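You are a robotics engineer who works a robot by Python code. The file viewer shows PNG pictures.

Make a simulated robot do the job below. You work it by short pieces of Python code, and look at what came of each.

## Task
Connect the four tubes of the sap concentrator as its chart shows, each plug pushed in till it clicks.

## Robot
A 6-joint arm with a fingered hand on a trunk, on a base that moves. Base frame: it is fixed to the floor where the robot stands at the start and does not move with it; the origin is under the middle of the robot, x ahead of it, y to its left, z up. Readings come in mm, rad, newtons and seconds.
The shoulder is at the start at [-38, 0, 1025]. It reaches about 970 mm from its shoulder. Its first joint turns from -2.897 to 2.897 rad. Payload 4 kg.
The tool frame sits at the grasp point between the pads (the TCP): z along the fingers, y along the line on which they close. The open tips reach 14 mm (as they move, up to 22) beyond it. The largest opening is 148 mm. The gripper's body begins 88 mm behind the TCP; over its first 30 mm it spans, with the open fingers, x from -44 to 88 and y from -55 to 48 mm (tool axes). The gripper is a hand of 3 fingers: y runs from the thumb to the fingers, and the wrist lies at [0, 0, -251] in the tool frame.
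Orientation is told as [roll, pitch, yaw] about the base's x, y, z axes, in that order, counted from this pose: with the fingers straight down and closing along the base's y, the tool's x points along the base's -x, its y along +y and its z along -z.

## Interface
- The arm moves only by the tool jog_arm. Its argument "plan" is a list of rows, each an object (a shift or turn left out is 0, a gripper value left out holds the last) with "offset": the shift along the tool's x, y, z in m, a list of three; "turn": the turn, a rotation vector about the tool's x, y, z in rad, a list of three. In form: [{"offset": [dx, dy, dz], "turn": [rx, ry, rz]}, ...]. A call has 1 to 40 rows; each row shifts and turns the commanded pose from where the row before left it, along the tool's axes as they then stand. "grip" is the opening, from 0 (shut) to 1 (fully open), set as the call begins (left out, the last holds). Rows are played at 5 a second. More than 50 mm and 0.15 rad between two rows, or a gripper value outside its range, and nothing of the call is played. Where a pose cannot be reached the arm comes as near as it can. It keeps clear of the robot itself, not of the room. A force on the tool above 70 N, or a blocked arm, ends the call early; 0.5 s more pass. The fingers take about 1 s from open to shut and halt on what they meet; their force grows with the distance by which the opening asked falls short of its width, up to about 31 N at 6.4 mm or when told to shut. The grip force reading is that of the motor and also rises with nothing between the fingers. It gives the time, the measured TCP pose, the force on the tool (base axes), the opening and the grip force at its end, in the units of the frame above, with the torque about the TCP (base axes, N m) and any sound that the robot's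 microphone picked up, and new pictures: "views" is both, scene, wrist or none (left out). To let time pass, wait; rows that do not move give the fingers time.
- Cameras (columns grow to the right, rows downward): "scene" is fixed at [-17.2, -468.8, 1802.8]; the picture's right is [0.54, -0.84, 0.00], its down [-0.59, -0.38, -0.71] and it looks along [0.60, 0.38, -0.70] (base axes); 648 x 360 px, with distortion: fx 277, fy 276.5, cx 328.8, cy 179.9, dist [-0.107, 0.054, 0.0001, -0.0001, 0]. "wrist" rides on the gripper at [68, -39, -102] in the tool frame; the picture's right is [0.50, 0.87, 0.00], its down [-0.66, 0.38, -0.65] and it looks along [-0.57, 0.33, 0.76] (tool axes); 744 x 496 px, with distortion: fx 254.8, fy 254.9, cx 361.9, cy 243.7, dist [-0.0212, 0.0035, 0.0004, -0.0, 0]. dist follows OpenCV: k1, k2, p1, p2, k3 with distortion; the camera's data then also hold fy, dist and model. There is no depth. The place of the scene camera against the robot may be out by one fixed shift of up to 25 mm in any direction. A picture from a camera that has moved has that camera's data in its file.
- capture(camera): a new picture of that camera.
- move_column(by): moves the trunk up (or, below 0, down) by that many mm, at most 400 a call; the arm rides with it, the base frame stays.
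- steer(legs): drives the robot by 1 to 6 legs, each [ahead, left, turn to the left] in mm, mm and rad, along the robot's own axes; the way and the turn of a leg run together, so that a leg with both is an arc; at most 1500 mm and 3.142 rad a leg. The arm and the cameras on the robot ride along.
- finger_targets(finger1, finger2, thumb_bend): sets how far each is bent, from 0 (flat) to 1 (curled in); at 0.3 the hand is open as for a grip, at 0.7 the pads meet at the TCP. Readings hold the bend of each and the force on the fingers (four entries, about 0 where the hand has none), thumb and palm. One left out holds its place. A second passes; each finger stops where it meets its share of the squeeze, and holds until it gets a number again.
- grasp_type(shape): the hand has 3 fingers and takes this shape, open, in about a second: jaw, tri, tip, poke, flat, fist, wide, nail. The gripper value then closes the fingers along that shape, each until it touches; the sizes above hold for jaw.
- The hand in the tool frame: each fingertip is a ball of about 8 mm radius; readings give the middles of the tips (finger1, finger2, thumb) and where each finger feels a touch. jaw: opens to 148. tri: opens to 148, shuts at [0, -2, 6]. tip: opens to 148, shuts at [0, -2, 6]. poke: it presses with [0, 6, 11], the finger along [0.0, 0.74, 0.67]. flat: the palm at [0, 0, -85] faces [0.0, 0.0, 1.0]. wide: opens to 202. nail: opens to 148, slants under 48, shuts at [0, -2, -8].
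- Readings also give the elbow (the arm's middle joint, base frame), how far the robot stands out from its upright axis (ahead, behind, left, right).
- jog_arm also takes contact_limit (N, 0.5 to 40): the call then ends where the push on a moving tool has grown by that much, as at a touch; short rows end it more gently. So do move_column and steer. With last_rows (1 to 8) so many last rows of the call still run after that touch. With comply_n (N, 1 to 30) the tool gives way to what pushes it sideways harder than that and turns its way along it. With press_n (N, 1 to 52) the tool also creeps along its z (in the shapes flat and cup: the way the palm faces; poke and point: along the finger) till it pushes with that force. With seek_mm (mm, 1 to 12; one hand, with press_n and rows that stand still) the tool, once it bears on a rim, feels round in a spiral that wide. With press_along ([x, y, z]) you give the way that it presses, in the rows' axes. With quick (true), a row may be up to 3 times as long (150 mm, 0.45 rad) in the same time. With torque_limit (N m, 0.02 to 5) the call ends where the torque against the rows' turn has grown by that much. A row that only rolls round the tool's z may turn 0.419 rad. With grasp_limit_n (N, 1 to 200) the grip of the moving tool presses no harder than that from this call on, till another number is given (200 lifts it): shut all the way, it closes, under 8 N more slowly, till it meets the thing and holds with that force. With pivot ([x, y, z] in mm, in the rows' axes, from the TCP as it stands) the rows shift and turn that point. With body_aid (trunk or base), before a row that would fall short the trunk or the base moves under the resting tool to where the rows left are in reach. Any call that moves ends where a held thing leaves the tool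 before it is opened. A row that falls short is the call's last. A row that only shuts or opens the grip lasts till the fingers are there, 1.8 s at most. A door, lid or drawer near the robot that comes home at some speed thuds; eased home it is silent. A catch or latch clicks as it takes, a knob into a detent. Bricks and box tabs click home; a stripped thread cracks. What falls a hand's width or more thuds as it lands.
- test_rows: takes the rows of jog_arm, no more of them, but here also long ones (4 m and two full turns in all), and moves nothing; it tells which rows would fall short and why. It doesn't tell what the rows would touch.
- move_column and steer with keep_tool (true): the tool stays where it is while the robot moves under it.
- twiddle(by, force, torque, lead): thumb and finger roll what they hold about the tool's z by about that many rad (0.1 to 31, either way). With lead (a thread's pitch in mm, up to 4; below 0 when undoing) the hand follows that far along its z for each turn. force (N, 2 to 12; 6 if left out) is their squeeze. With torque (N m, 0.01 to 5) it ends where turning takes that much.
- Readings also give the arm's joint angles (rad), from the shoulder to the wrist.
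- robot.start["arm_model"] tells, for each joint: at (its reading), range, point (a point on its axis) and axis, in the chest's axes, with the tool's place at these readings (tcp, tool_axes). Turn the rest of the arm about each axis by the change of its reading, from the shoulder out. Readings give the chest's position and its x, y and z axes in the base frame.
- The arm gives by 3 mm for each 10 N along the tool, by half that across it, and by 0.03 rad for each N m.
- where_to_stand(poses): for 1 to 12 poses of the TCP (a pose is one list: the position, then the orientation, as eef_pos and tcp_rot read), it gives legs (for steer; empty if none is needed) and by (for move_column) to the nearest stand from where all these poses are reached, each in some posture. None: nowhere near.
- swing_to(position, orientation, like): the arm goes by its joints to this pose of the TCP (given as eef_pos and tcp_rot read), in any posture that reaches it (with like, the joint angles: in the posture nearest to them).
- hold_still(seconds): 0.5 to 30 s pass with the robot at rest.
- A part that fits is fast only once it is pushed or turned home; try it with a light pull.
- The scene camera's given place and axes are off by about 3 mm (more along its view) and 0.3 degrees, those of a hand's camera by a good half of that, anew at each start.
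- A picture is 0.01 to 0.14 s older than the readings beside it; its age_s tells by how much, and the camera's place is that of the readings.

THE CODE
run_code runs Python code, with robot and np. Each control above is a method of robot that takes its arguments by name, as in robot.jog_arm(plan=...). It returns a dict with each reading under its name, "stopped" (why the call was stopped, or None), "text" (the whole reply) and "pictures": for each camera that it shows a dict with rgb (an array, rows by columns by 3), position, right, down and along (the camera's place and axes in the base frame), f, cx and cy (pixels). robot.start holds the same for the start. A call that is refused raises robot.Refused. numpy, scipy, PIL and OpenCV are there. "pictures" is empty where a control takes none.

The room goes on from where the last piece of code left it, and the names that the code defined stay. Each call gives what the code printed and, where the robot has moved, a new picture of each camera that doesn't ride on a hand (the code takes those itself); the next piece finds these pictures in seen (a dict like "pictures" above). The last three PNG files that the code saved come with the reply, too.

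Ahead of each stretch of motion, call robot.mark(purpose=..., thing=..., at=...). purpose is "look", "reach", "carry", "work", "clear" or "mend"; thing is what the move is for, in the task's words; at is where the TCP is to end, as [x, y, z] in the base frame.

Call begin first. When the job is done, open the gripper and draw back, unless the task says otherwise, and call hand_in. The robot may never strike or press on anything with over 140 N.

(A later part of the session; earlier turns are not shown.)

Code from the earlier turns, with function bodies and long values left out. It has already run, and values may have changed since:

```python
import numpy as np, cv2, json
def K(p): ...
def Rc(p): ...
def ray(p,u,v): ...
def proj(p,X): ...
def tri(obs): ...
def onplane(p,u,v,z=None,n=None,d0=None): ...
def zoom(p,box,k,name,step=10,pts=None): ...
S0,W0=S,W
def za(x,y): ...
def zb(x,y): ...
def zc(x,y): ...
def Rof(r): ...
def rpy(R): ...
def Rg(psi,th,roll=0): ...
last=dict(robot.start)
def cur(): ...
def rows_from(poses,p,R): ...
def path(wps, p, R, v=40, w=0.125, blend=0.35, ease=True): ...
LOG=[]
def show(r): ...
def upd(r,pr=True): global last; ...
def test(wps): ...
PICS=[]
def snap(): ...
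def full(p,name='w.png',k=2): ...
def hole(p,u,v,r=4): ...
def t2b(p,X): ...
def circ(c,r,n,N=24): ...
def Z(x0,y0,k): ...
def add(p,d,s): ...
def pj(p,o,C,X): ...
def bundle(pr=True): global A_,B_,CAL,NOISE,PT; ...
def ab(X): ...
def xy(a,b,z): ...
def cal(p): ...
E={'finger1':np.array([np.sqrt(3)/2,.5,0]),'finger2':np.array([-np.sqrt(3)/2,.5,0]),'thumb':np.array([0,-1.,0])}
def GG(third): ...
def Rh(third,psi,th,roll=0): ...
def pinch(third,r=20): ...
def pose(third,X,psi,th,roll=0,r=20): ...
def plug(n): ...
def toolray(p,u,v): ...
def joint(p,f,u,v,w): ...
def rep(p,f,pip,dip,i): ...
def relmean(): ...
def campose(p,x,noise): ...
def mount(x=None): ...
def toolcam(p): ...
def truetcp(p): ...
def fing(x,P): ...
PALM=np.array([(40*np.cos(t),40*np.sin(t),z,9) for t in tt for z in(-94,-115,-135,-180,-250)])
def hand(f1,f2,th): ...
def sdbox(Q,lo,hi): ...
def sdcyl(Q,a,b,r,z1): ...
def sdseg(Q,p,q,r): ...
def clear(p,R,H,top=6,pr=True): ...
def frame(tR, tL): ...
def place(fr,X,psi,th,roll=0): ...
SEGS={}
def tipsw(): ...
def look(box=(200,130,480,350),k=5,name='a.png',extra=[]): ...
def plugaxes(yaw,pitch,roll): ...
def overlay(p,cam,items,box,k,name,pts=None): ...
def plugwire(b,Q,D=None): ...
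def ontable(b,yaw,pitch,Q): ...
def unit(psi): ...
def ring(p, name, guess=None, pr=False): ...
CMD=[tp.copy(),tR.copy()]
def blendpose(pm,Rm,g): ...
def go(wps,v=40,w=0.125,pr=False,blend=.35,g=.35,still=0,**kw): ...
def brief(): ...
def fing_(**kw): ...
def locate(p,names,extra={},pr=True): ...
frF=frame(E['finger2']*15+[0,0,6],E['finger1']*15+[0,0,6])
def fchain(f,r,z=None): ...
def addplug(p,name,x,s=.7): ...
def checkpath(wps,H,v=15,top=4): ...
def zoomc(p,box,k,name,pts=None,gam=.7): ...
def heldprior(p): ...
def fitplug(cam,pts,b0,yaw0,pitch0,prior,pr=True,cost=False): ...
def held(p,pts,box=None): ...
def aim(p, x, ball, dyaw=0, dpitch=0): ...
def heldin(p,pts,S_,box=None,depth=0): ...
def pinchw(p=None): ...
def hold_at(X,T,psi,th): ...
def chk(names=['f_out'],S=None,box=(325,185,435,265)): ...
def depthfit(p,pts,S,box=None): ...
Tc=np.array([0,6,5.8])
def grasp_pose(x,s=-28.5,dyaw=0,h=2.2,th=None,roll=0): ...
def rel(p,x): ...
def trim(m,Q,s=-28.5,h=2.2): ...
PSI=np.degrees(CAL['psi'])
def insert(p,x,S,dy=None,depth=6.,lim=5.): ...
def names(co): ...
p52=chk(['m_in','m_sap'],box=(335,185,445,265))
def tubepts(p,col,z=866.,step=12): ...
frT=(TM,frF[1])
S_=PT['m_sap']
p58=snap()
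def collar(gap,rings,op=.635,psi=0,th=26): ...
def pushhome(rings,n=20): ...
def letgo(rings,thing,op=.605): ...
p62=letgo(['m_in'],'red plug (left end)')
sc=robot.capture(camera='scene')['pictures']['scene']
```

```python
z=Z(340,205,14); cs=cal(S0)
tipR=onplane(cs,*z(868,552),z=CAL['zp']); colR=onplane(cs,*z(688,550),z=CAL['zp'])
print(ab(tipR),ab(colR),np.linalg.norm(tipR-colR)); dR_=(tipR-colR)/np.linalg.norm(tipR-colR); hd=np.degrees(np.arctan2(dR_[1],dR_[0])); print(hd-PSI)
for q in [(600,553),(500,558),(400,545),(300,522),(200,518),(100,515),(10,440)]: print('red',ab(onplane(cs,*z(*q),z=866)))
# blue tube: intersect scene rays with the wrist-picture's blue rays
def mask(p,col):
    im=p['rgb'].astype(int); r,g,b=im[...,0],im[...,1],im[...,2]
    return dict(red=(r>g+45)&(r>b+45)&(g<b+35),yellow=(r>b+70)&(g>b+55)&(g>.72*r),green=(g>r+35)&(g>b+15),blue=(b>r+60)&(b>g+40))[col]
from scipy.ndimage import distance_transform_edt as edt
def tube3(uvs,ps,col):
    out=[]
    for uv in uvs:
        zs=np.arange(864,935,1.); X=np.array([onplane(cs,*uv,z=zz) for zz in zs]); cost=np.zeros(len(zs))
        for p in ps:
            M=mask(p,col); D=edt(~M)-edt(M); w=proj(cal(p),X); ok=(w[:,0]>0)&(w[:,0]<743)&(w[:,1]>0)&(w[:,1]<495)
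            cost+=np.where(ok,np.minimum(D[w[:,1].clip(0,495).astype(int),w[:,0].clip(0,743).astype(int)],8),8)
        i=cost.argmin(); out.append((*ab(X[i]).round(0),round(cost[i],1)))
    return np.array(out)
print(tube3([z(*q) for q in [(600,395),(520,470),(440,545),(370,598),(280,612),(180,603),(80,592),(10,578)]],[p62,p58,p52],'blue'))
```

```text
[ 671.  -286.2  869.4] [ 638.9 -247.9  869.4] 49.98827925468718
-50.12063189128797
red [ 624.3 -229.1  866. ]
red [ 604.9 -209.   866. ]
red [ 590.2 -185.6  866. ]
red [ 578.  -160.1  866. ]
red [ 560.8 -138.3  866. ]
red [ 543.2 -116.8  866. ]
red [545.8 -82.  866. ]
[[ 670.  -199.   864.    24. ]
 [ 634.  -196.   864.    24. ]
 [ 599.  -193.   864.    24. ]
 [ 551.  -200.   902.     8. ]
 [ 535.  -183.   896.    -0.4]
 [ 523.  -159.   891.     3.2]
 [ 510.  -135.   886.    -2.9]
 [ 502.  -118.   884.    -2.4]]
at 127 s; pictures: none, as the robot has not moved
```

```python
SEGS.update(br2=(np.array([632,-215.6,921.]),np.array([560,-203,903.]),5),br3=(np.array([560,-203,903.]),np.array([505,-130,886.]),5),
  rl1=(np.array([676,69.5,921.]),np.array([632,69.5,921.]),8),rl2=(np.array([632,69.5,921.]),np.array([560,55,905.]),5))
xrr=np.r_[tipR-5*dR_,hd,0]
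def withplug(x):
    u=unit(x[3]); return dict(pb=(ab(x[:3]-17*u),ab(x[:3]-31*u),8.2),pn=(ab(x[:3]),ab(x[:3]-45*u),4.6),pt=(ab(x[:3]-45*u)-[0,0,1],ab(x[:3]-110*u)-[0,0,3],3.8))
T1=np.array([22.6,12.7,5.7]);T2=np.array([-23.2,12.8,5.6])
HO2=hand((26,),(26,),(None,))
SEGS.update(withplug(xrr))
def score(v,pr=False):
    a1,b1,psi,th,roll=v
    P_,R_=place((T1,frF[1]),xy(a1,b1,872.),PSI+psi,th,roll)
    z2=(P_+R_@T2)[2]
    if z2<871.5: P_=P_+[0,0,871.5-z2]
    o=[c for c in clear(P_,R_,HO2,pr=False) if not(c[2]=='table' and c[1] in('f1','f2'))]
    z1=(P_+R_@T1)[2]
    if pr: print(np.round(v,1),'z1',round(z1,1),'f2',ab(P_+R_@T2),o[:6])
    return min(o[0][0],6)-max(0,z1-874)+.01*sum(min(c[0],10) for c in o[:6])
from scipy.optimize import differential_evolution
import time; t_=time.time()
rs=differential_evolution(lambda v:-score(v),[(650,668),(-256,-225),(-60,20),(10,50),(-8,8)],maxiter=25,popsize=10,seed=1,polish=False)
score(rs.x,True); print(time.time()-t_)
```

```text
[ 664.8 -253.1    2.8   48.4    3.4] z1 874.1 f2 [ 667.  -298.8  871.5] [(-0.3, 'f1', 'pb'), (-0.3, 'f2', 'outlet'), (-0.2, 'cam', 'br2'), (-0.2, 'f1', 'br1'), (0.4, 'cam', 'br3'), (1.2, 'th', 'table')]
4.652409553527832
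at 127 s; pictures: none, as the robot has not moved
```

```python
seenb=set()
for r in LOG:
    if 'bend' in r and 'fingertips' in r:
        k=(round(r['bend'][0],2))
        if k not in seenb and k<.6: seenb.add(k); print(r['bend'],r['fingertips'])
print(E)
def score(v,pr=False):
    a1,b1,psi,th,roll,r1=v
    H=hand((r1,),(26,),(None,)); T=E['finger1']*r1+[0,0,6]
    P_,R_=place((T,frF[1]),xy(a1,b1,872.),PSI+psi,th,roll)
    z2=(P_+R_@T2)[2]
    o=[c for c in clear(P_,R_,H,pr=False) if not(c[2]=='table' and c[1] in('f1',))]
    if pr: print(np.round(v,1),'f2',ab(P_+R_@T2),'tcp',ab(P_),o[:8])
    return min(o[0][0],6)+.02*sum(min(c[0],12) for c in o[:8])-.004*r1-.004*abs(roll)
for sd in (1,2):
    rs=differential_evolution(lambda v:-score(v),[(650,668),(-256,-232),(-45,25),(5,45),(-25,25),(30,85)],maxiter=40,popsize=10,seed=sd,polish=False)
    score(rs.x,True)
```

```text
[0.3, 0.3, 0.3] [[71.1, 41.4, 5.3], [-71.1, 41.5, 6.7], [0.8, -82.5, 6.4]]
{'finger1': array([0.9, 0.5, 0. ]), 'finger2': array([-0.9,  0.5,  0. ]), 'thumb': array([ 0., -1.,  0.])}
[ 661.1 -233.2   18.3   19.6  -13.9   82.7] f2 [ 664.9 -331.2  885.8] tcp [ 644.6 -313.9  881.2] [(6.1, 'f1', 'outlet'), (8.0, 'f1', 'br1'), (10.3, 'f1', 'pb'), (10.9, 'f1', 'pn'), (11.9, 'f2', 'wall'), (12.0, 'th', 'outlet'), (12.1, 'f1', 'pt'), (12.3, 'f1', 'br2')]
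[ 660.4 -232.    15.2   13.6  -11.    83.2] f2 [ 658.2 -330.8  883.9] tcp [ 638.8 -312.   881.9] [(6.4, 'f1', 'br1'), (6.7, 'f1', 'outlet'), (11.1, 'f2', 'wall'), (11.2, 'f1', 'pb'), (11.7, 'f1', 'pn'), (11.8, 'f2', 'table'), (11.8, 'th', 'outlet'), (12.1, 'f1', 'br2')]
at 127 s; pictures: none, as the robot has not moved
```

```python
def score(v,pr=False):
    a1,b1,psi,th,roll,r1=v
    H=hand((r1,),(26,),(None,)); T=E['finger1']*r1+[0,0,6]
    P_,R_=place((T,frF[1]),xy(a1,b1,872.),PSI+psi,th,roll); best={}
    for i,dv in enumerate([(0,0,0),(0,0,20),(-2,0,38),(-4,0,50),(-25*A_),(-48*A_)]):
        dv=np.array(dv,float); dv=dv if i>3 else dv[0]*A_+[0,0,dv[2]]
        for c,k,n in clear(P_+dv,R_,H,pr=False):
            if n=='table' and k=='f1' or (i>3 and n in('pb','pn','pt')): continue
            if c<best.get((k,n),1e9): best[(k,n)]=c
    o=sorted([(c,)+k for k,c in best.items()])
    if pr: print(np.round(v,1),'f2',ab(P_+R_@T2),'tcp',ab(P_),o[:9])
    return min(o[0][0],6)+.02*sum(min(c[0],14) for c in o[:9])-.004*r1-.004*abs(roll)
for sd in (1,):
    rs=differential_evolution(lambda v:-score(v),[(655,666),(-250,-236),(-25,25),(10,40),(-20,15),(45,75)],maxiter=22,popsize=8,seed=sd,polish=False)
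    score(rs.x,True)
for v in ([662,-243,0,22,-6,60],[662,-243,0,25,-8,65],[662,-242,5,22,-8,60],[662,-243,-8,24,-8,60]): score(v,True)
```

```text
[ 661.6 -239.3   13.3   23.2  -10.7   73.7] f2 [ 660.  -329.3  879.3] tcp [ 641.2 -310.3  875.1] [(5.5, 'f1', 'br1'), (5.5, 'f1', 'outlet'), (5.8, 'f1', 'pb'), (7.2, 'f2', 'table'), (8.3, 'f1', 'pn'), (10.2, 'f1', 'pt'), (10.3, 'f2', 'wall'), (13.0, 'palm', 'wall'), (13.3, 'f1', 'br2')]
[ 662 -243    0   22   -6   60] f2 [ 645.9 -318.4  873.8] tcp [ 631.9 -295.3  871.8] [(1.8, 'f2', 'table'), (2.6, 'f1', 'br1'), (3.5, 'f1', 'pb'), (5.1, 'f1', 'outlet'), (6.9, 'f1', 'pn'), (7.4, 'f1', 'br2'), (10.5, 'f1', 'pt'), (18.0, 'f2', 'wall'), (19.0, 'cam', 'br2')]
[ 662 -243    0   25   -8   65] f2 [ 644.  -322.8  875.2] tcp [ 630.  -299.9  871.6] [(3.1, 'f2', 'table'), (3.5, 'f1', 'pb'), (4.6, 'f1', 'br1'), (5.1, 'f1', 'outlet'), (6.9, 'f1', 'pn'), (8.6, 'f1', 'br2'), (10.1, 'f1', 'pt'), (15.3, 'f2', 'wall'), (15.6, 'cam', 'br2')]
[ 662 -242    5   22   -8   60] f2 [ 652.5 -318.4  876.4] tcp [ 636.6 -296.7  873.6] [(1.7, 'f1', 'br1'), (4.2, 'f1', 'pb'), (4.4, 'f2', 'table'), (5.1, 'f1', 'outlet'), (6.5, 'f1', 'br2'), (7.5, 'f1', 'pn'), (10.7, 'f1', 'pt'), (14.7, 'f2', 'outlet'), (18.3, 'th', 'outlet')]
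[ 662 -243   -8   24   -8   60] f2 [ 635.8 -315.4  875.9] tcp [ 625.2 -290.7  872.6] [(-1.4, 'f1', 'br1'), (3.4, 'f1', 'br2'), (3.5, 'f1', 'pb'), (3.9, 'f2', 'table'), (5.1, 'f1', 'outlet'), (6.9, 'f1', 'pn'), (10.5, 'f1', 'pt'), (14.1, 'cam', 'br3'), (16.1, 'cam', 'br2')]
at 127 s; pictures: none, as the robot has not moved
```

```python
print(PALM[:,:3].min(0),PALM[:,:3].max(0),np.unique(PALM[:,3]))
for i,p in enumerate(PICS):
    c=cal(p); print(i,ab(c['position']).round(0),ab(np.array(c['along'])*100).round(0),end=' | ')
```

```text
[ -40.  -40. -250.] [ 40.  40. -94.] [9.]
0 [ 246.  111. 1371.] [ 51.  42. -75.] | 1 [ 350.    3. 1187.] [ 82. -19. -55.] | 2 [ 502. -157. 1096.] [ 62. -34. -71.] | 3 [ 501. -156. 1096.] [ 62. -34. -71.] | 4 [ 501. -157. 1096.] [ 62. -34. -71.] | 5 [ 526. -162.  992.] [ 57. -51. -64.] | 6 [ 526. -162.  993.] [ 57. -51. -64.] | 7 [ 514. -144.  933.] [ 67. -63. -39.] | 8 [ 515. -146.  925.] [ 67. -63. -39.] | 9 [ 519. -146.  930.] [ 67. -63. -39.] | 10 [ 519. -145.  932.] [ 67. -63. -39.] | 11 [ 517. -146.  953.] [ 68. -63. -39.] | 12 [ 518. -146.  953.] [ 67. -63. -39.] | 13 [ 518. -146.  953.] [ 67. -63. -39.] | 14 [ 507. -156.  935.] [ 67. -58. -46.] | 15 [ 508. -151.  937.] [ 68. -58. -45.] | 16 [ 506. -151.  946.] [ 67. -58. -46.] | 17 [ 513. -152.  940.] [ 47. -75. -46.] | 18 [ 513. -151.  938.] [ 47. -75. -46.] | 19 [ 561. -128.  994.] [ -8. -90. -42.] | 20 [ 641. -215.  982.] [-70. -38. -61.] | 21 [ 644. -214.  959.] [-70. -38. -60.] | 22 [ 645. -215.  959.] [-70. -38. -61.] | 23 [ 549. -148. 1010.] [ 56. -57. -60.] | 24 [ 558. -155. 1010.] [ 61. -51. -60.] | 25 [ 569. -152. 1008.] [ 62. -51. -60.] | 26 [ 567. -150.  998.] [ 63. -56. -54.] | 27 [ 567. -153. 1000.] [ 63. -56. -53.] | 28 [ 572. -153. 1001.] [ 63. -56. -53.] | 29 [ 576.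 -153. 1002.] [ 63. -56. -54.] | 30 [ 577. -148. 1003.] [ 63. -56. -54.] | 31 [ 577. -150. 1002.] [ 63. -56. -54.] | 32 [ 565. -153. 1000.] [ 63. -56. -53.] | 33 [ 551. -149.  999.] [ 63. -57. -53.] | 34 [ 552. -149.  999.] [ 63. -56. -53.] | 35 [ 556. -150. 1000.] [ 62. -56. -54.] | 36 [ 562. -150. 1001.] [ 62. -57. -54.] | 37 [ 553. -148.  999.] [ 62. -57. -54.] | 38 [ 531. -138. 1044.] [ 63. -57. -53.] | 39 [ 487.   52. 1018.] [ 73.  36. -58.] | 40 [496.  91. 956.] [ 73.  36. -58.] | 41 [495.  89. 956.] [ 74.  36. -57.] | 42 [ 559.   88. 1009.] [ 53. -61. -59.] | 43 [ 572.   87. 1010.] [ 57. -57. -59.] | 44 [463.  68. 980.] [ 76.  30. -57.] | 45 [463.  66. 954.] [ 76.  30. -57.] | 46 [462.  67. 955.] [ 76.  30. -57.] | 47 [ 551.   85. 1008.] [ 58. -56. -59.] | 48 [ 579.   87. 1012.] [ 57. -57. -59.] | 49 [ 581.   86. 1011.] [ 57. -57. -59.] | 50 [550.  87. 999.] [ 62. -57. -53.] | 51 [551.  87. 999.] [ 62. -57. -54.] | 52 [ 562.   86. 1002.] [ 62. -57. -54.] | 53 [ 554.   86. 1001.] [ 62. -57. -53.] | 54 [556. 224. 955.] [ 70. -57. -44.] | 55 [509. 223. 932.] [ 70. -56. -44.] | 56 [533.  99. 977.] [ 47.  67. -58.] | 57 [532.  97. 954.] [ 47.  67. -58.] | 58 [531.  96. 955.] [ 47.  67. -57.] | 59 [ 552.  134. 1009.] [ 58. -57. -59.] | 60 [ 578.  137. 1014.] [ 56. -56. -61.] | 61 [550. 135. 999.] [ 63. -57. -54.] | 62 [550. 135. 999.] [ 63. -57. -54.] | 63 [ 562.  136. 1002.] [ 62. -57. -54.] | 64 [ 553.  136. 1000.] [ 63. -57. -54.] |
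at 127 s; pictures: none, as the robot has not moved
```

```python
full(PICS[1],'a.png'); full(PICS[19],'b.png'); full(PICS[38],'w.png')
```

```text
at 127 s; pictures: a.png, b.png, w.png
```

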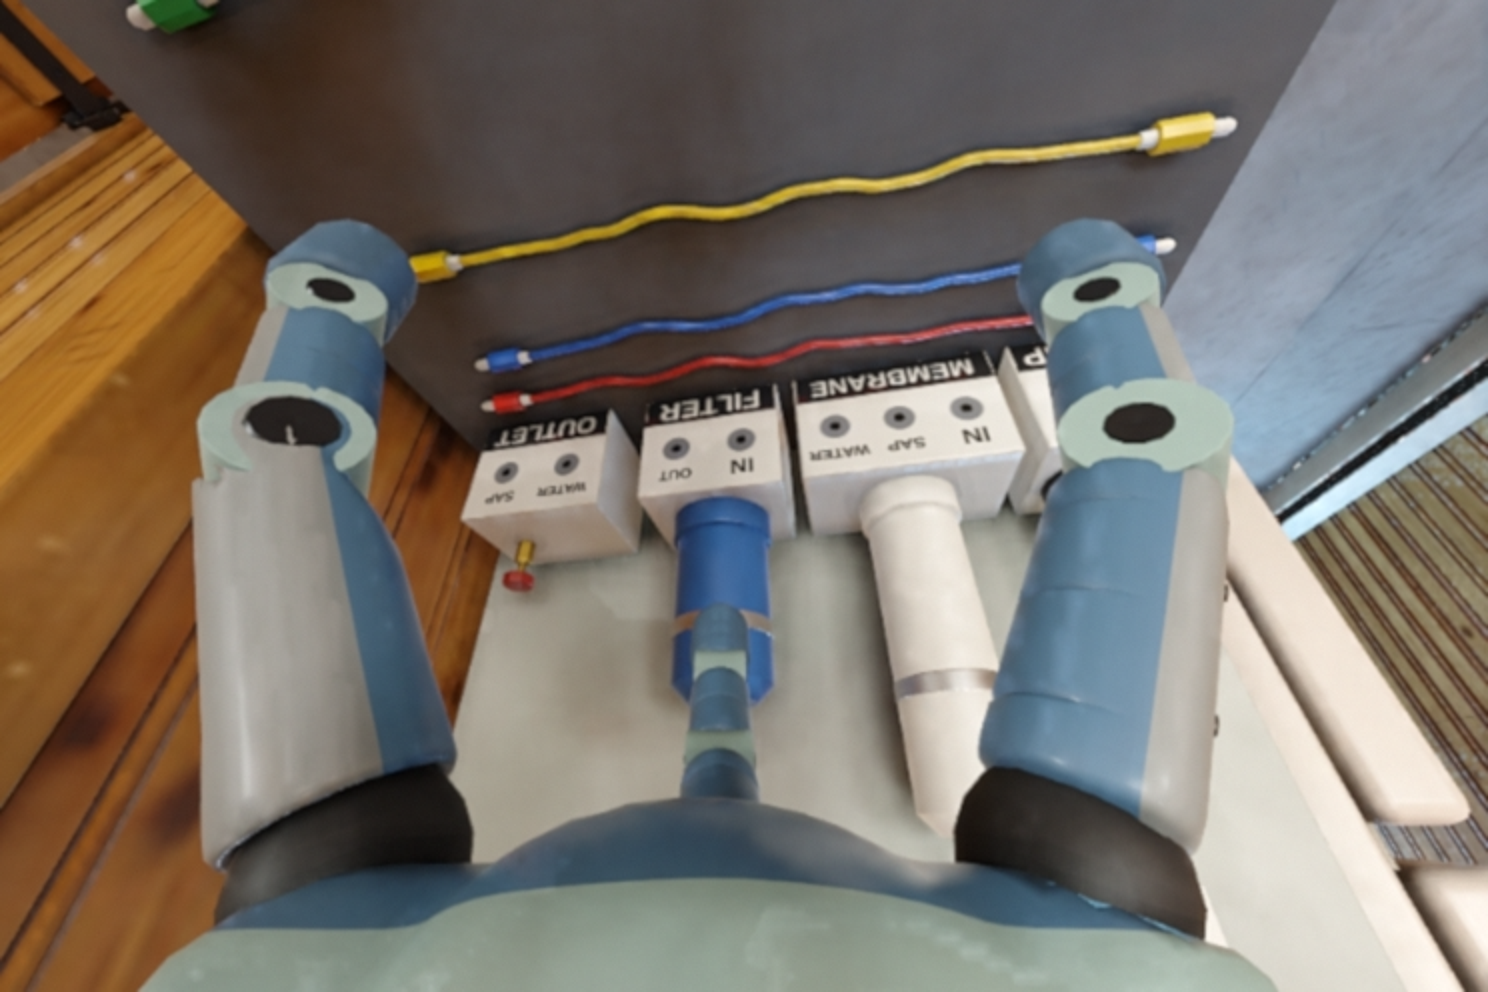

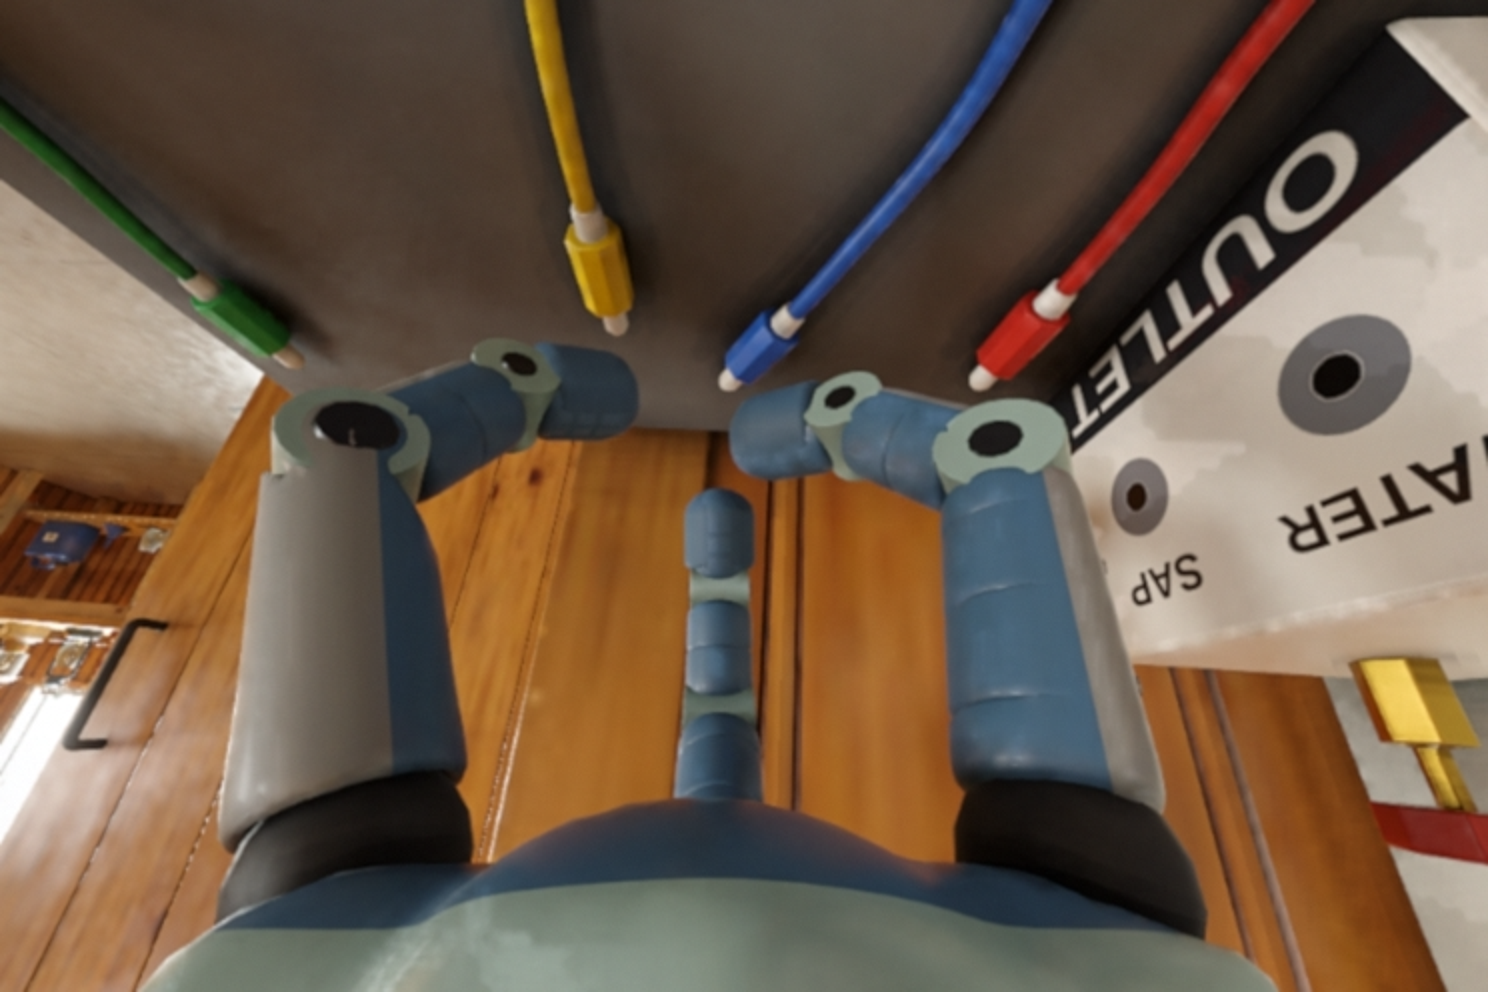

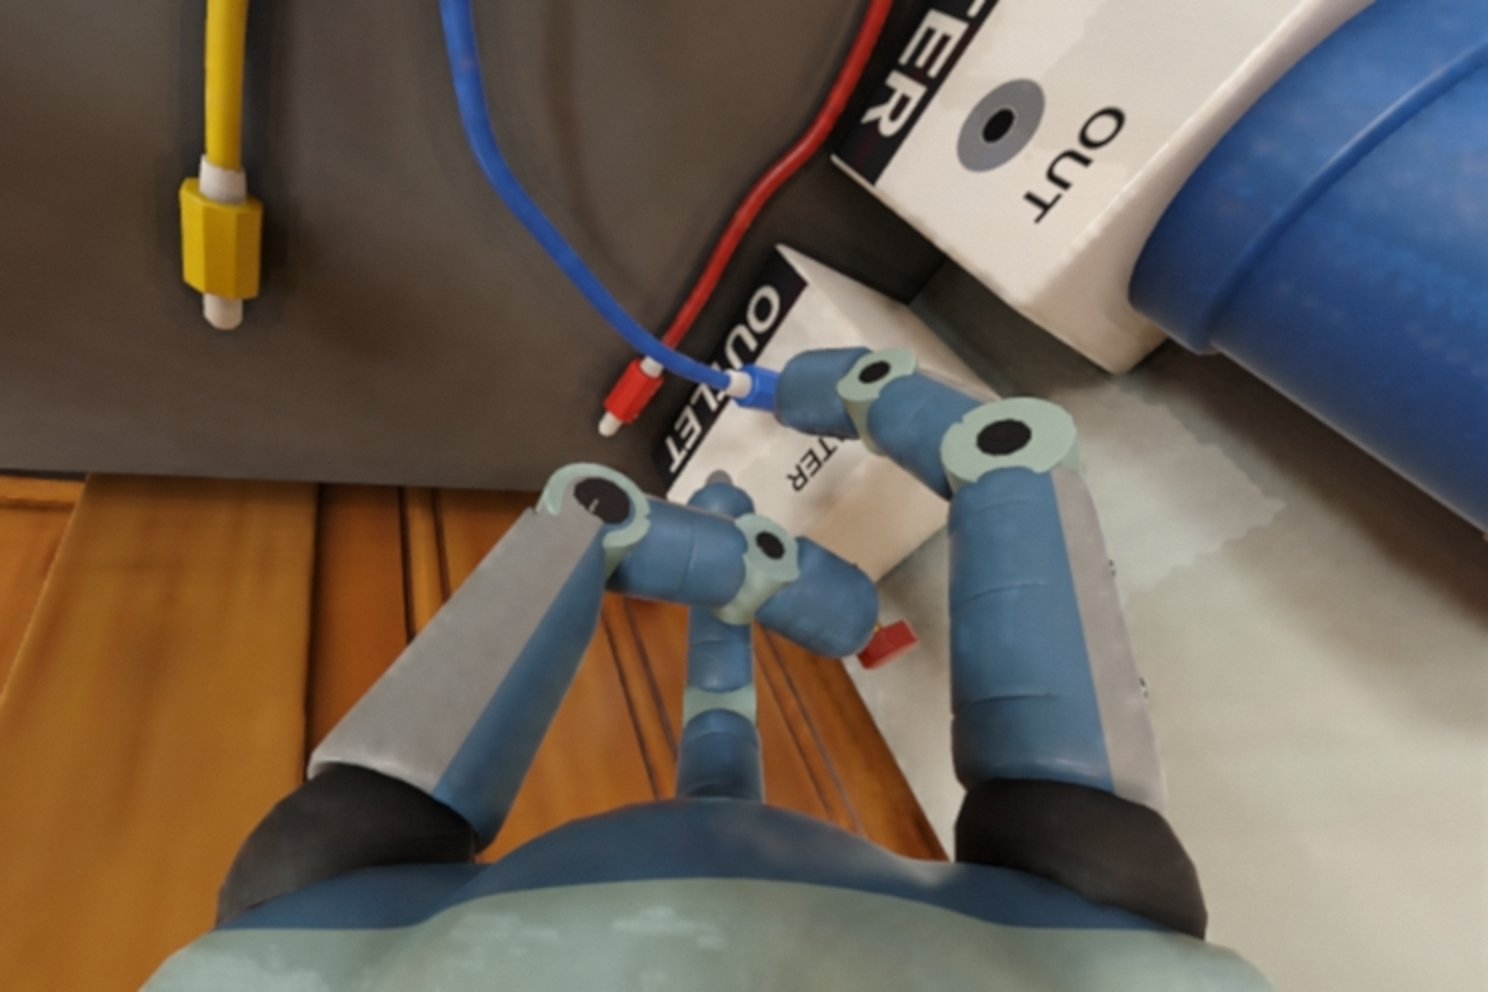

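```python
def bear(c,u,v):
    o,d=ray(c,u,v); o=ab(o)[:2]; d=ab(d*1000)[:2]; return o,d/np.linalg.norm(d)
def inter(L):
    M=np.zeros((2,2));r=np.zeros(2)
    for o,d in L: n=np.array([-d[1],d[0]]); M+=np.outer(n,n); r+=n*(n@o)
    X=np.linalg.solve(M,r); return X.round(0),[round(float(np.array([-d[1],d[0]])@(X-o)),1) for o,d in L]
c1,c19,c38=cal(PICS[1]),cal(PICS[19]),cal(PICS[38])
print('post far',inter([bear(c19,356,220),bear(c38,158,250),bear(c38,152,378),bear(c1,50,353),bear(cs,428,180)]))
print('post far (no scene)',inter([bear(c19,356,220),bear(c38,158,250),bear(c1,50,353)]))
print('post near',inter([bear(c19,290,222),bear(c19,247,420),bear(c38,43,240),bear(c38,2,348),bear(c1,60,170)]))
print('groove',inter([bear(c19,400,245),bear(c19,397,400),bear(c38,218,248),bear(c38,222,300)]))
for n,(u,v) in dict(a=(497,0),b=(428,180),c=(357,359)).items(): print(bear(cs,u,v))
```

```text
post far (array([ 532., -338.]), [-3.9, 1.3, 0.8, 1.6, -1.3])
post far (no scene) (array([ 533., -344.]), [-2.0, 2.5, -0.5])
post near (array([ 459., -370.]), [0.5, -0.4, 0.1, -0.3, 0.0])
groove (array([ 581., -372.]), [-0.0, 0.0, -0.6, 0.6])
(array([  55.5, -460.8]), array([1. , 0.2]))
(array([  55.5, -460.8]), array([1. , 0.3]))
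(array([  55.5, -460.8]), array([0.9, 0.3]))
at 127 s; pictures: none, as the robot has not moved
```

```python
print('groove2',inter([bear(c19,588,338),bear(c19,627,492),bear(c38,302,303),bear(c38,327,397)]))
print('groove2b',inter([bear(c19,603,338),bear(c19,650,492),bear(c38,313,300),bear(c38,338,390)]))
print('groove2 alt',inter([bear(c19,588,338),bear(c19,627,492),bear(c38,378,320),bear(c38,420,425)]))
print('board edge',inter([bear(c19,662,340),bear(c19,715,492),bear(c38,424,332),bear(c38,475,427),bear(c1,238,320)]))
for c,uv in [(c38,(5,235)),(c38,(140,240)),(c38,(270,245)),(c19,(330,215)),(c19,(360,216)),(c1,(15,5)),(c1,(130,120)),(c1,(235,222))]: print('edge',ab(onplane(c,*uv,z=CAL['zt'])))
for i in (2,5,23,24,33): 
    pass
full(PICS[2],'a.png'); full(PICS[20],'b.png')
```

```text
groove2 (array([441.,  31.]), [0.4, -0.4, 0.9, -0.8])
groove2b (array([430.,  32.]), [-0.4, 0.3, 1.4, -1.2])
groove2 alt (array([ 738., -362.]), [-0.8, 0.4, -2.4, 2.8])
board edge (array([ 760., -325.]), [-1.3, 1.2, -1.0, -0.5, 1.5])
edge [ 449.6 -345.1  862.2]
edge [ 518.3 -344.4  862.2]
edge [ 625.1 -343.4  862.2]
edge [ 507.8 -346.6  862.2]
edge [ 538.3 -346.   862.2]
edge [ 346.9 -342.4  862.2]
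edge [ 467.  -345.8  862.2]
edge [ 696.3 -345.5  862.2]
at 127 s; pictures: a.png, b.png
```

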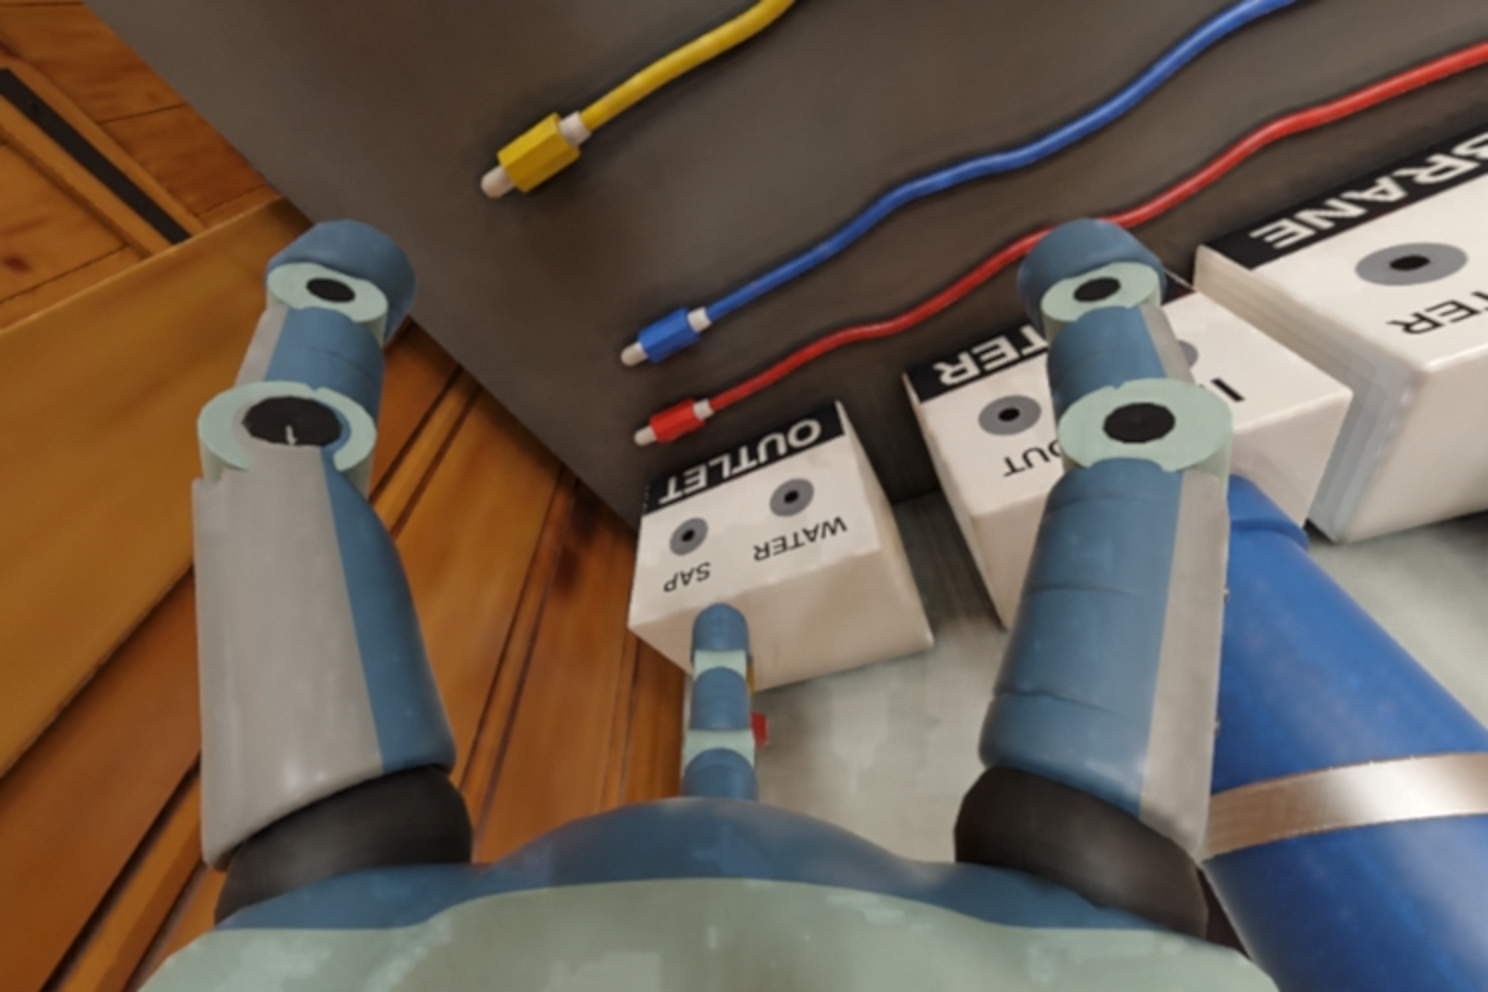

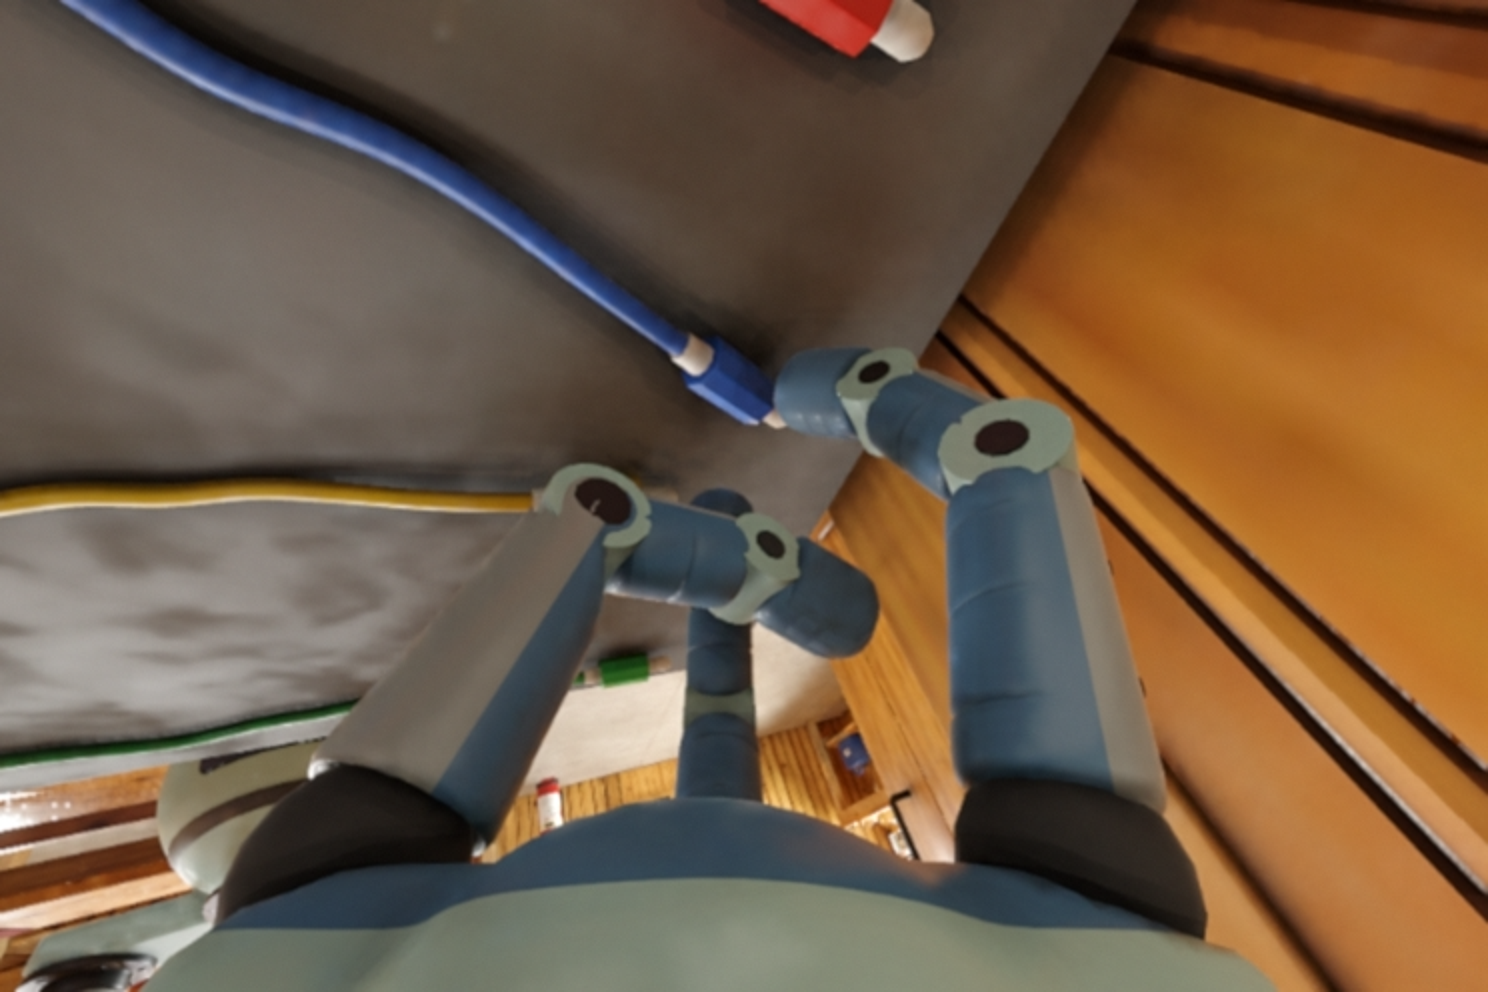

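```python
c2,c20=cal(PICS[2]),cal(PICS[20])
print('post far',inter([bear(c19,356,220),bear(c38,158,250),bear(c1,50,353),bear(c2,95,270),bear(c2,3,383),bear(c20,583,383),bear(c20,667,494),bear(cs,428,180)]))
print('post far',inter([bear(c19,356,220),bear(c38,158,250),bear(c2,95,270),bear(c2,3,383),bear(c20,583,383),bear(c20,667,494)]))
print('post near',inter([bear(c19,290,222),bear(c38,43,240),bear(c1,60,170),bear(c2,140,99),bear(c2,2,166)]))
print('grooveA',inter([bear(c19,400,245),bear(c19,397,400),bear(c38,218,248),bear(c20,481,149),bear(c20,742,385),bear(c2,236,190)]))
print('grooveB',inter([bear(c19,386,245),bear(c38,201,248),bear(c20,470,168),bear(c20,742,459),bear(c2,230,185)]))
print('groove2',inter([bear(c20,556,24),bear(c20,742,77),bear(c2,280,235),bear(c2,228,352),bear(c38,302,303),bear(c38,327,397)]))
```

```text
post far (array([ 533., -348.]), [-1.4, 2.7, -2.0, 7.8, 4.3, -8.7, -9.1, -11.6])
post far (array([ 530., -368.]), [-1.8, -0.1, 2.6, -1.2, 0.6, 0.1])
post near (array([ 460., -370.]), [1.4, 1.0, 0.9, -1.8, -1.3])
grooveA (array([ 579., -371.]), [-1.0, -1.0, -1.4, 1.3, -0.3, 2.6])
grooveB (array([ 565., -364.]), [-0.5, 1.1, -0.3, 0.3, -0.6])
groove2 (array([ 653., -373.]), [0.5, 0.2, -3.4, 8.8, -4.2, -1.9])
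at 127 s; pictures: none, as the robot has not moved
```

```python
v_=[662,-241.5,5,24,-8.5,68]; score(v_,True)
Hw=hand((68,),(26,),(None,)); Tw=E['finger1']*68+[0,0,6]
sw=place((Tw,frF[1]),xy(662,-241.5,872.),PSI+5,24,-8.5)
hov=(sw[0]-12*A_+[0,0,66],sw[1])
pa,Ra=CMD[0].copy(),CMD[1].copy()
wps=[(pa-8*A_+[0,0,16],Ra),place(frT,xy(622,45,968),PSI,26),place(frT,xy(612,-215,968),PSI+3,24,-6),hov]
checkpath(wps,HO2,top=6); clear(*hov,Hw); print('wrist',ab(sw[0]+sw[1]@[0,0,-251]))
print(robot.test_rows(plan=rows_from(wps+[sw,(sw[0]-48*A_,sw[1])],*CMD))['text'][:200])
```

```text
[ 662.  -241.5    5.    24.    -8.5   68. ] f2 [ 649.7 -325.3  876. ] tcp [ 633.8 -303.7  872.4] [(3.9, 'f2', 'table'), (4.6, 'f1', 'pb'), (5.1, 'f1', 'outlet'), (5.5, 'f1', 'br1'), (7.7, 'f1', 'pn'), (10.3, 'f1', 'br2'), (10.4, 'f1', 'pt'), (12.8, 'f2', 'wall'), (20.0, 'f2', 'outlet')]
[(10.8, 'f2', 'rl1'), (11.3, 'f1', 'rl1'), (12.8, 'f2', 'wall'), (14.4, 'f2', 'bl1'), (14.7, 'f2', 'rl2'), (15.3, 'f1', 'rl2')]
[(12.8, 'f2', 'wall'), (13.5, 'f1', 'br1'), (17.1, 'f1', 'outlet'), (21.3, 'f1', 'br2'), (22.1, 'palm', 'wall'), (31.1, 'f2', 'outlet')]
wrist [ 529.2 -278.8 1099.2]
every row is in reach
fingertips at the last pose, as now bent (base frame): [[545.0, -374.0, 868.0], [541.0, -420.0, 874.0], [538.0, -390.0, 919.0]]
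at 127 s; pictures: scene
```

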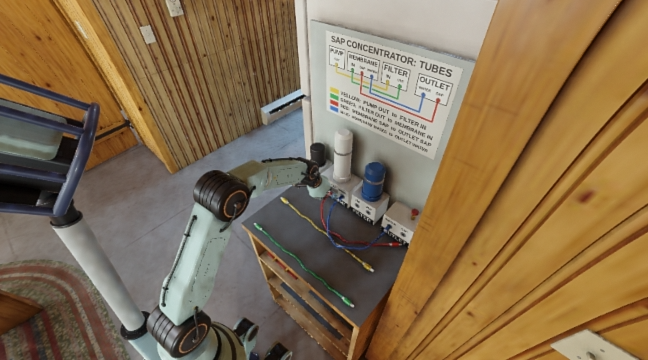

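```python
robot.mark(purpose='reach',thing='red plug (right end)',at=list(sw[0]))
go(wps,v=32,w=.11)
fing_(finger1=.375)
p63=snap(); full(p63)
for nm in (['o_sap'],['f_out']):
    try: print(nm,np.round(ring(p63,nm[0],pr=True),1))
    except Exception as e: print(e)
tp,tR=truetcp(p63); print(ab(tp+np.array(last['fingertips'])@tR.T))
```

```text
err [ 0.   0.7 -2.7] [ 5.3 -1.5  5.3] t 130.8 F(ab) [ 0.1 -0.2  0. ] ff [0.0, 0.0, 0.0, 0.0, 0.0, 0.0] tips [[22.6, 12.7, 5.7], [-23.2, 12.8, 5.6], [-0.1, 29.2, -36.9]]
t 131.6 F(ab) [-0.4 -0.  -0.1] ff [0.0, 0.1, 0.0, 0.0, 0.0, 0.1] tips [[56.4, 32.6, 7.5], [-23.2, 12.8, 5.6], [0.0, 28.2, -38.1]]
   bend [0.39, 0.6, 1.0]
o_sap n 48 r 12.08 rms 0.09 off [-0.  -0.1 -0.7]
['o_sap'] [444.7 194.5]
operands could not be broadcast together with shapes (0,) (2,) 
[[ 650.1 -243.6  934.7]
 [ 638.5 -324.6  939.8]
 [ 632.1 -295.5  982.2]]
at 132 s; pictures: scene, w.png
```

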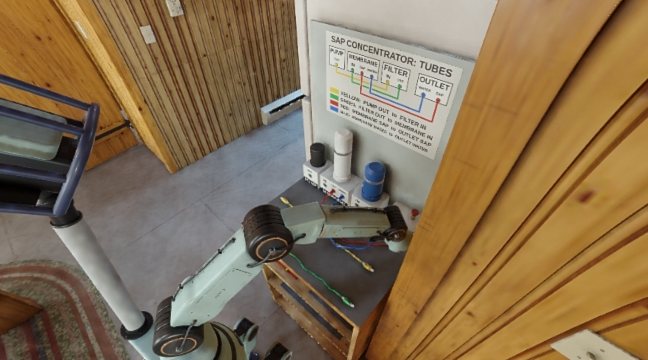

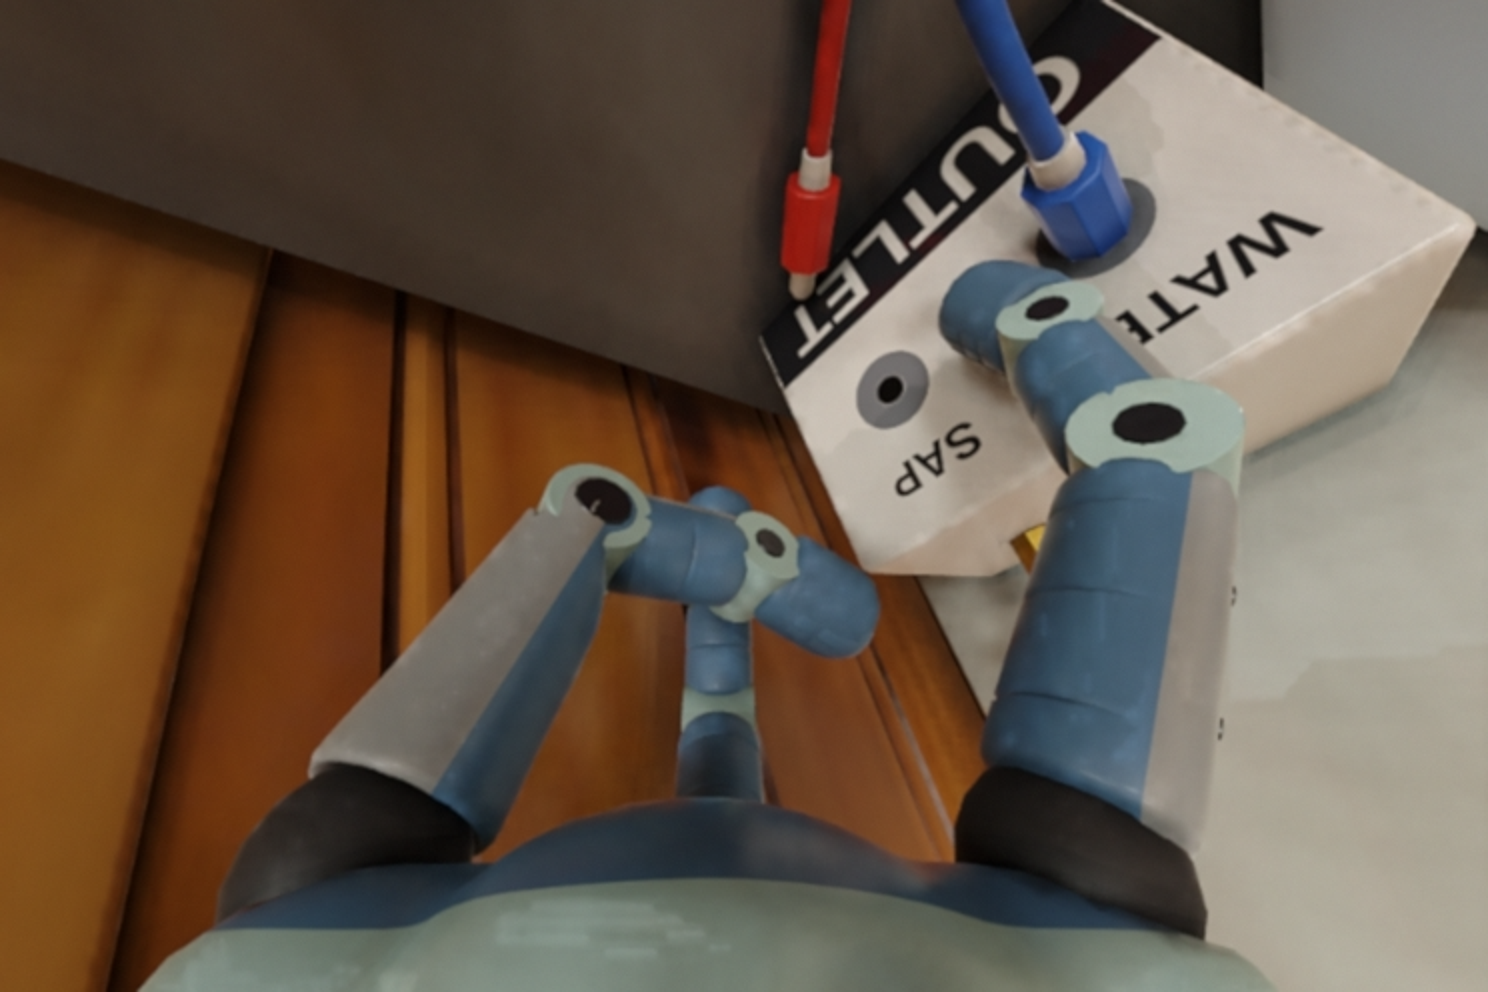

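```python
locate(p63,['o_sap'])
zoomc(p63,(370,55,440,160),10,'a.png')
```

```text
loc [0.3 0.  0.4] [-0.1 -0.4  0.1] res [0.1 0.1]
at 132 s; pictures: a.png
```

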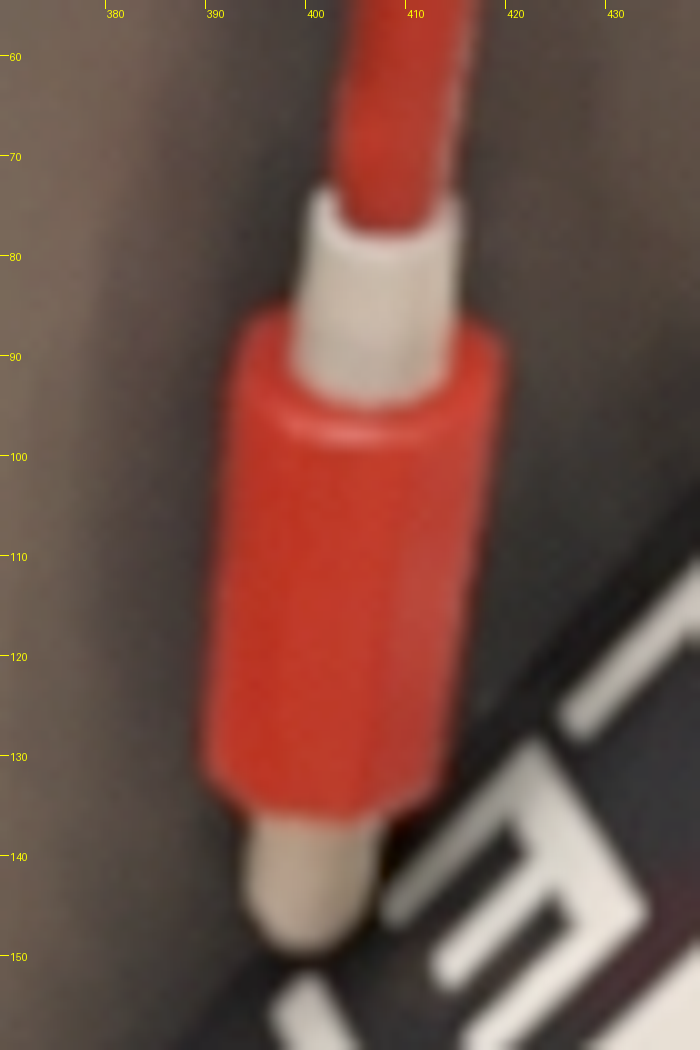

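```python
z=Z(370,55,10)
pts=dict(body=[(232,370),(202,740),(505,380),(445,760)], col=[(303,270),(457,280)], colfront=[(365,407)], colrear=[(385,237)], bodyfront=[(320,822)], ball=[(305,952),(250,910),(365,905)])
pts={k:[z(*q) for q in v] for k,v in pts.items()}
xrr=fitplug(cal(p63),pts,xrr[:3],xrr[3],0,ontable); print(ab(xrr[:3]),xrr[3]-PSI)
SEGS.update(withplug(xrr))
tp,tR=truetcp(p63); Tn=np.array(last['fingertips'])[0]; tipw=tp+tR@Tn; print(ab(tipw))
Hw=hand((65,7.5),(26,),(None,))
tgt=xy(663,-242,872); dv=tgt-tipw
for dd in (dv,dv+[0,0,20]-3*A_,dv-25*A_,dv-50*A_): clear(tp+dd,tR,Hw,top=6)
```

```text
fit [ 613.8 -388.   869.5  -57.9    0.3] res [ 0.   0.2  0.   0.2 -0.4 -0.4  0.6 -0.5 -0.3  0.3 -0.1 -0. ] prior [0.1 0.5] sd [0.3 0.2 0.3 0.4 0.4]
[ 669.1 -282.2  869.5] -48.4434096574595
[ 650.4 -243.6  935.2]
[(0.3, 'f1', 'table'), (4.2, 'f1', 'outlet'), (4.6, 'f1', 'pb'), (5.1, 'f1', 'br1'), (5.1, 'f2', 'table'), (8.0, 'f1', 'pn')]
[(4.7, 'f1', 'br1'), (7.2, 'f1', 'outlet'), (11.1, 'f1', 'br2'), (12.6, 'f1', 'pb'), (14.7, 'f2', 'wall'), (15.8, 'f1', 'pn')]
[(-8.4, 'f1', 'pt'), (-7.1, 'f1', 'pn'), (0.3, 'f1', 'table'), (2.4, 'f1', 'pb'), (5.1, 'f2', 'table'), (9.7, 'f1', 'br1')]
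[(0.3, 'f1', 'table'), (2.7, 'f1', 'pt'), (5.1, 'f2', 'table'), (13.1, 'f1', 'pn'), (14.2, 'f1', 'br2'), (14.7, 'f2', 'wall')]
at 132 s; pictures: none, as the robot has not moved
```

```python
pa,Ra=CMD[0].copy(),CMD[1].copy()
dv=xy(662.5,-242,871.3)-tipw
w1=(pa+dv-3*A_+[0,0,24],Ra); w2=(pa+dv,Ra); w3=(pa+dv-22*A_-6*B_,Ra); w4=(pa+dv-52*A_-6*B_,Ra)
robot.mark(purpose='work',thing='red plug (right end): draw it clear of the panel',at=list(w4[0]))
go([w1,w2,w3,w4],v=5,blend=.15,g=0,contact_limit=4.5)
p64=snap(); full(p64)
tp,tR=truetcp(p64); print(ab(tp+np.array(last['fingertips'])@tR.T))
```

```text
err [ 1.5  0.5 -0. ] [ 1.3 -1.8  2.6] t 137.1 F(ab) [-0.6  0.1  0.9] ff [0.1, 0.1, 0.1, 0.1, 0.0, 0.0] tips [[60.2, 33.9, 5.6], [-23.2, 12.8, 5.6], [-0.1, 28.9, -37.8]]
[[ 611.3 -244.2  873.5]
 [ 599.7 -329.4  877. ]
 [ 594.1 -300.3  919.4]]
at 137 s; pictures: scene, w.png
```

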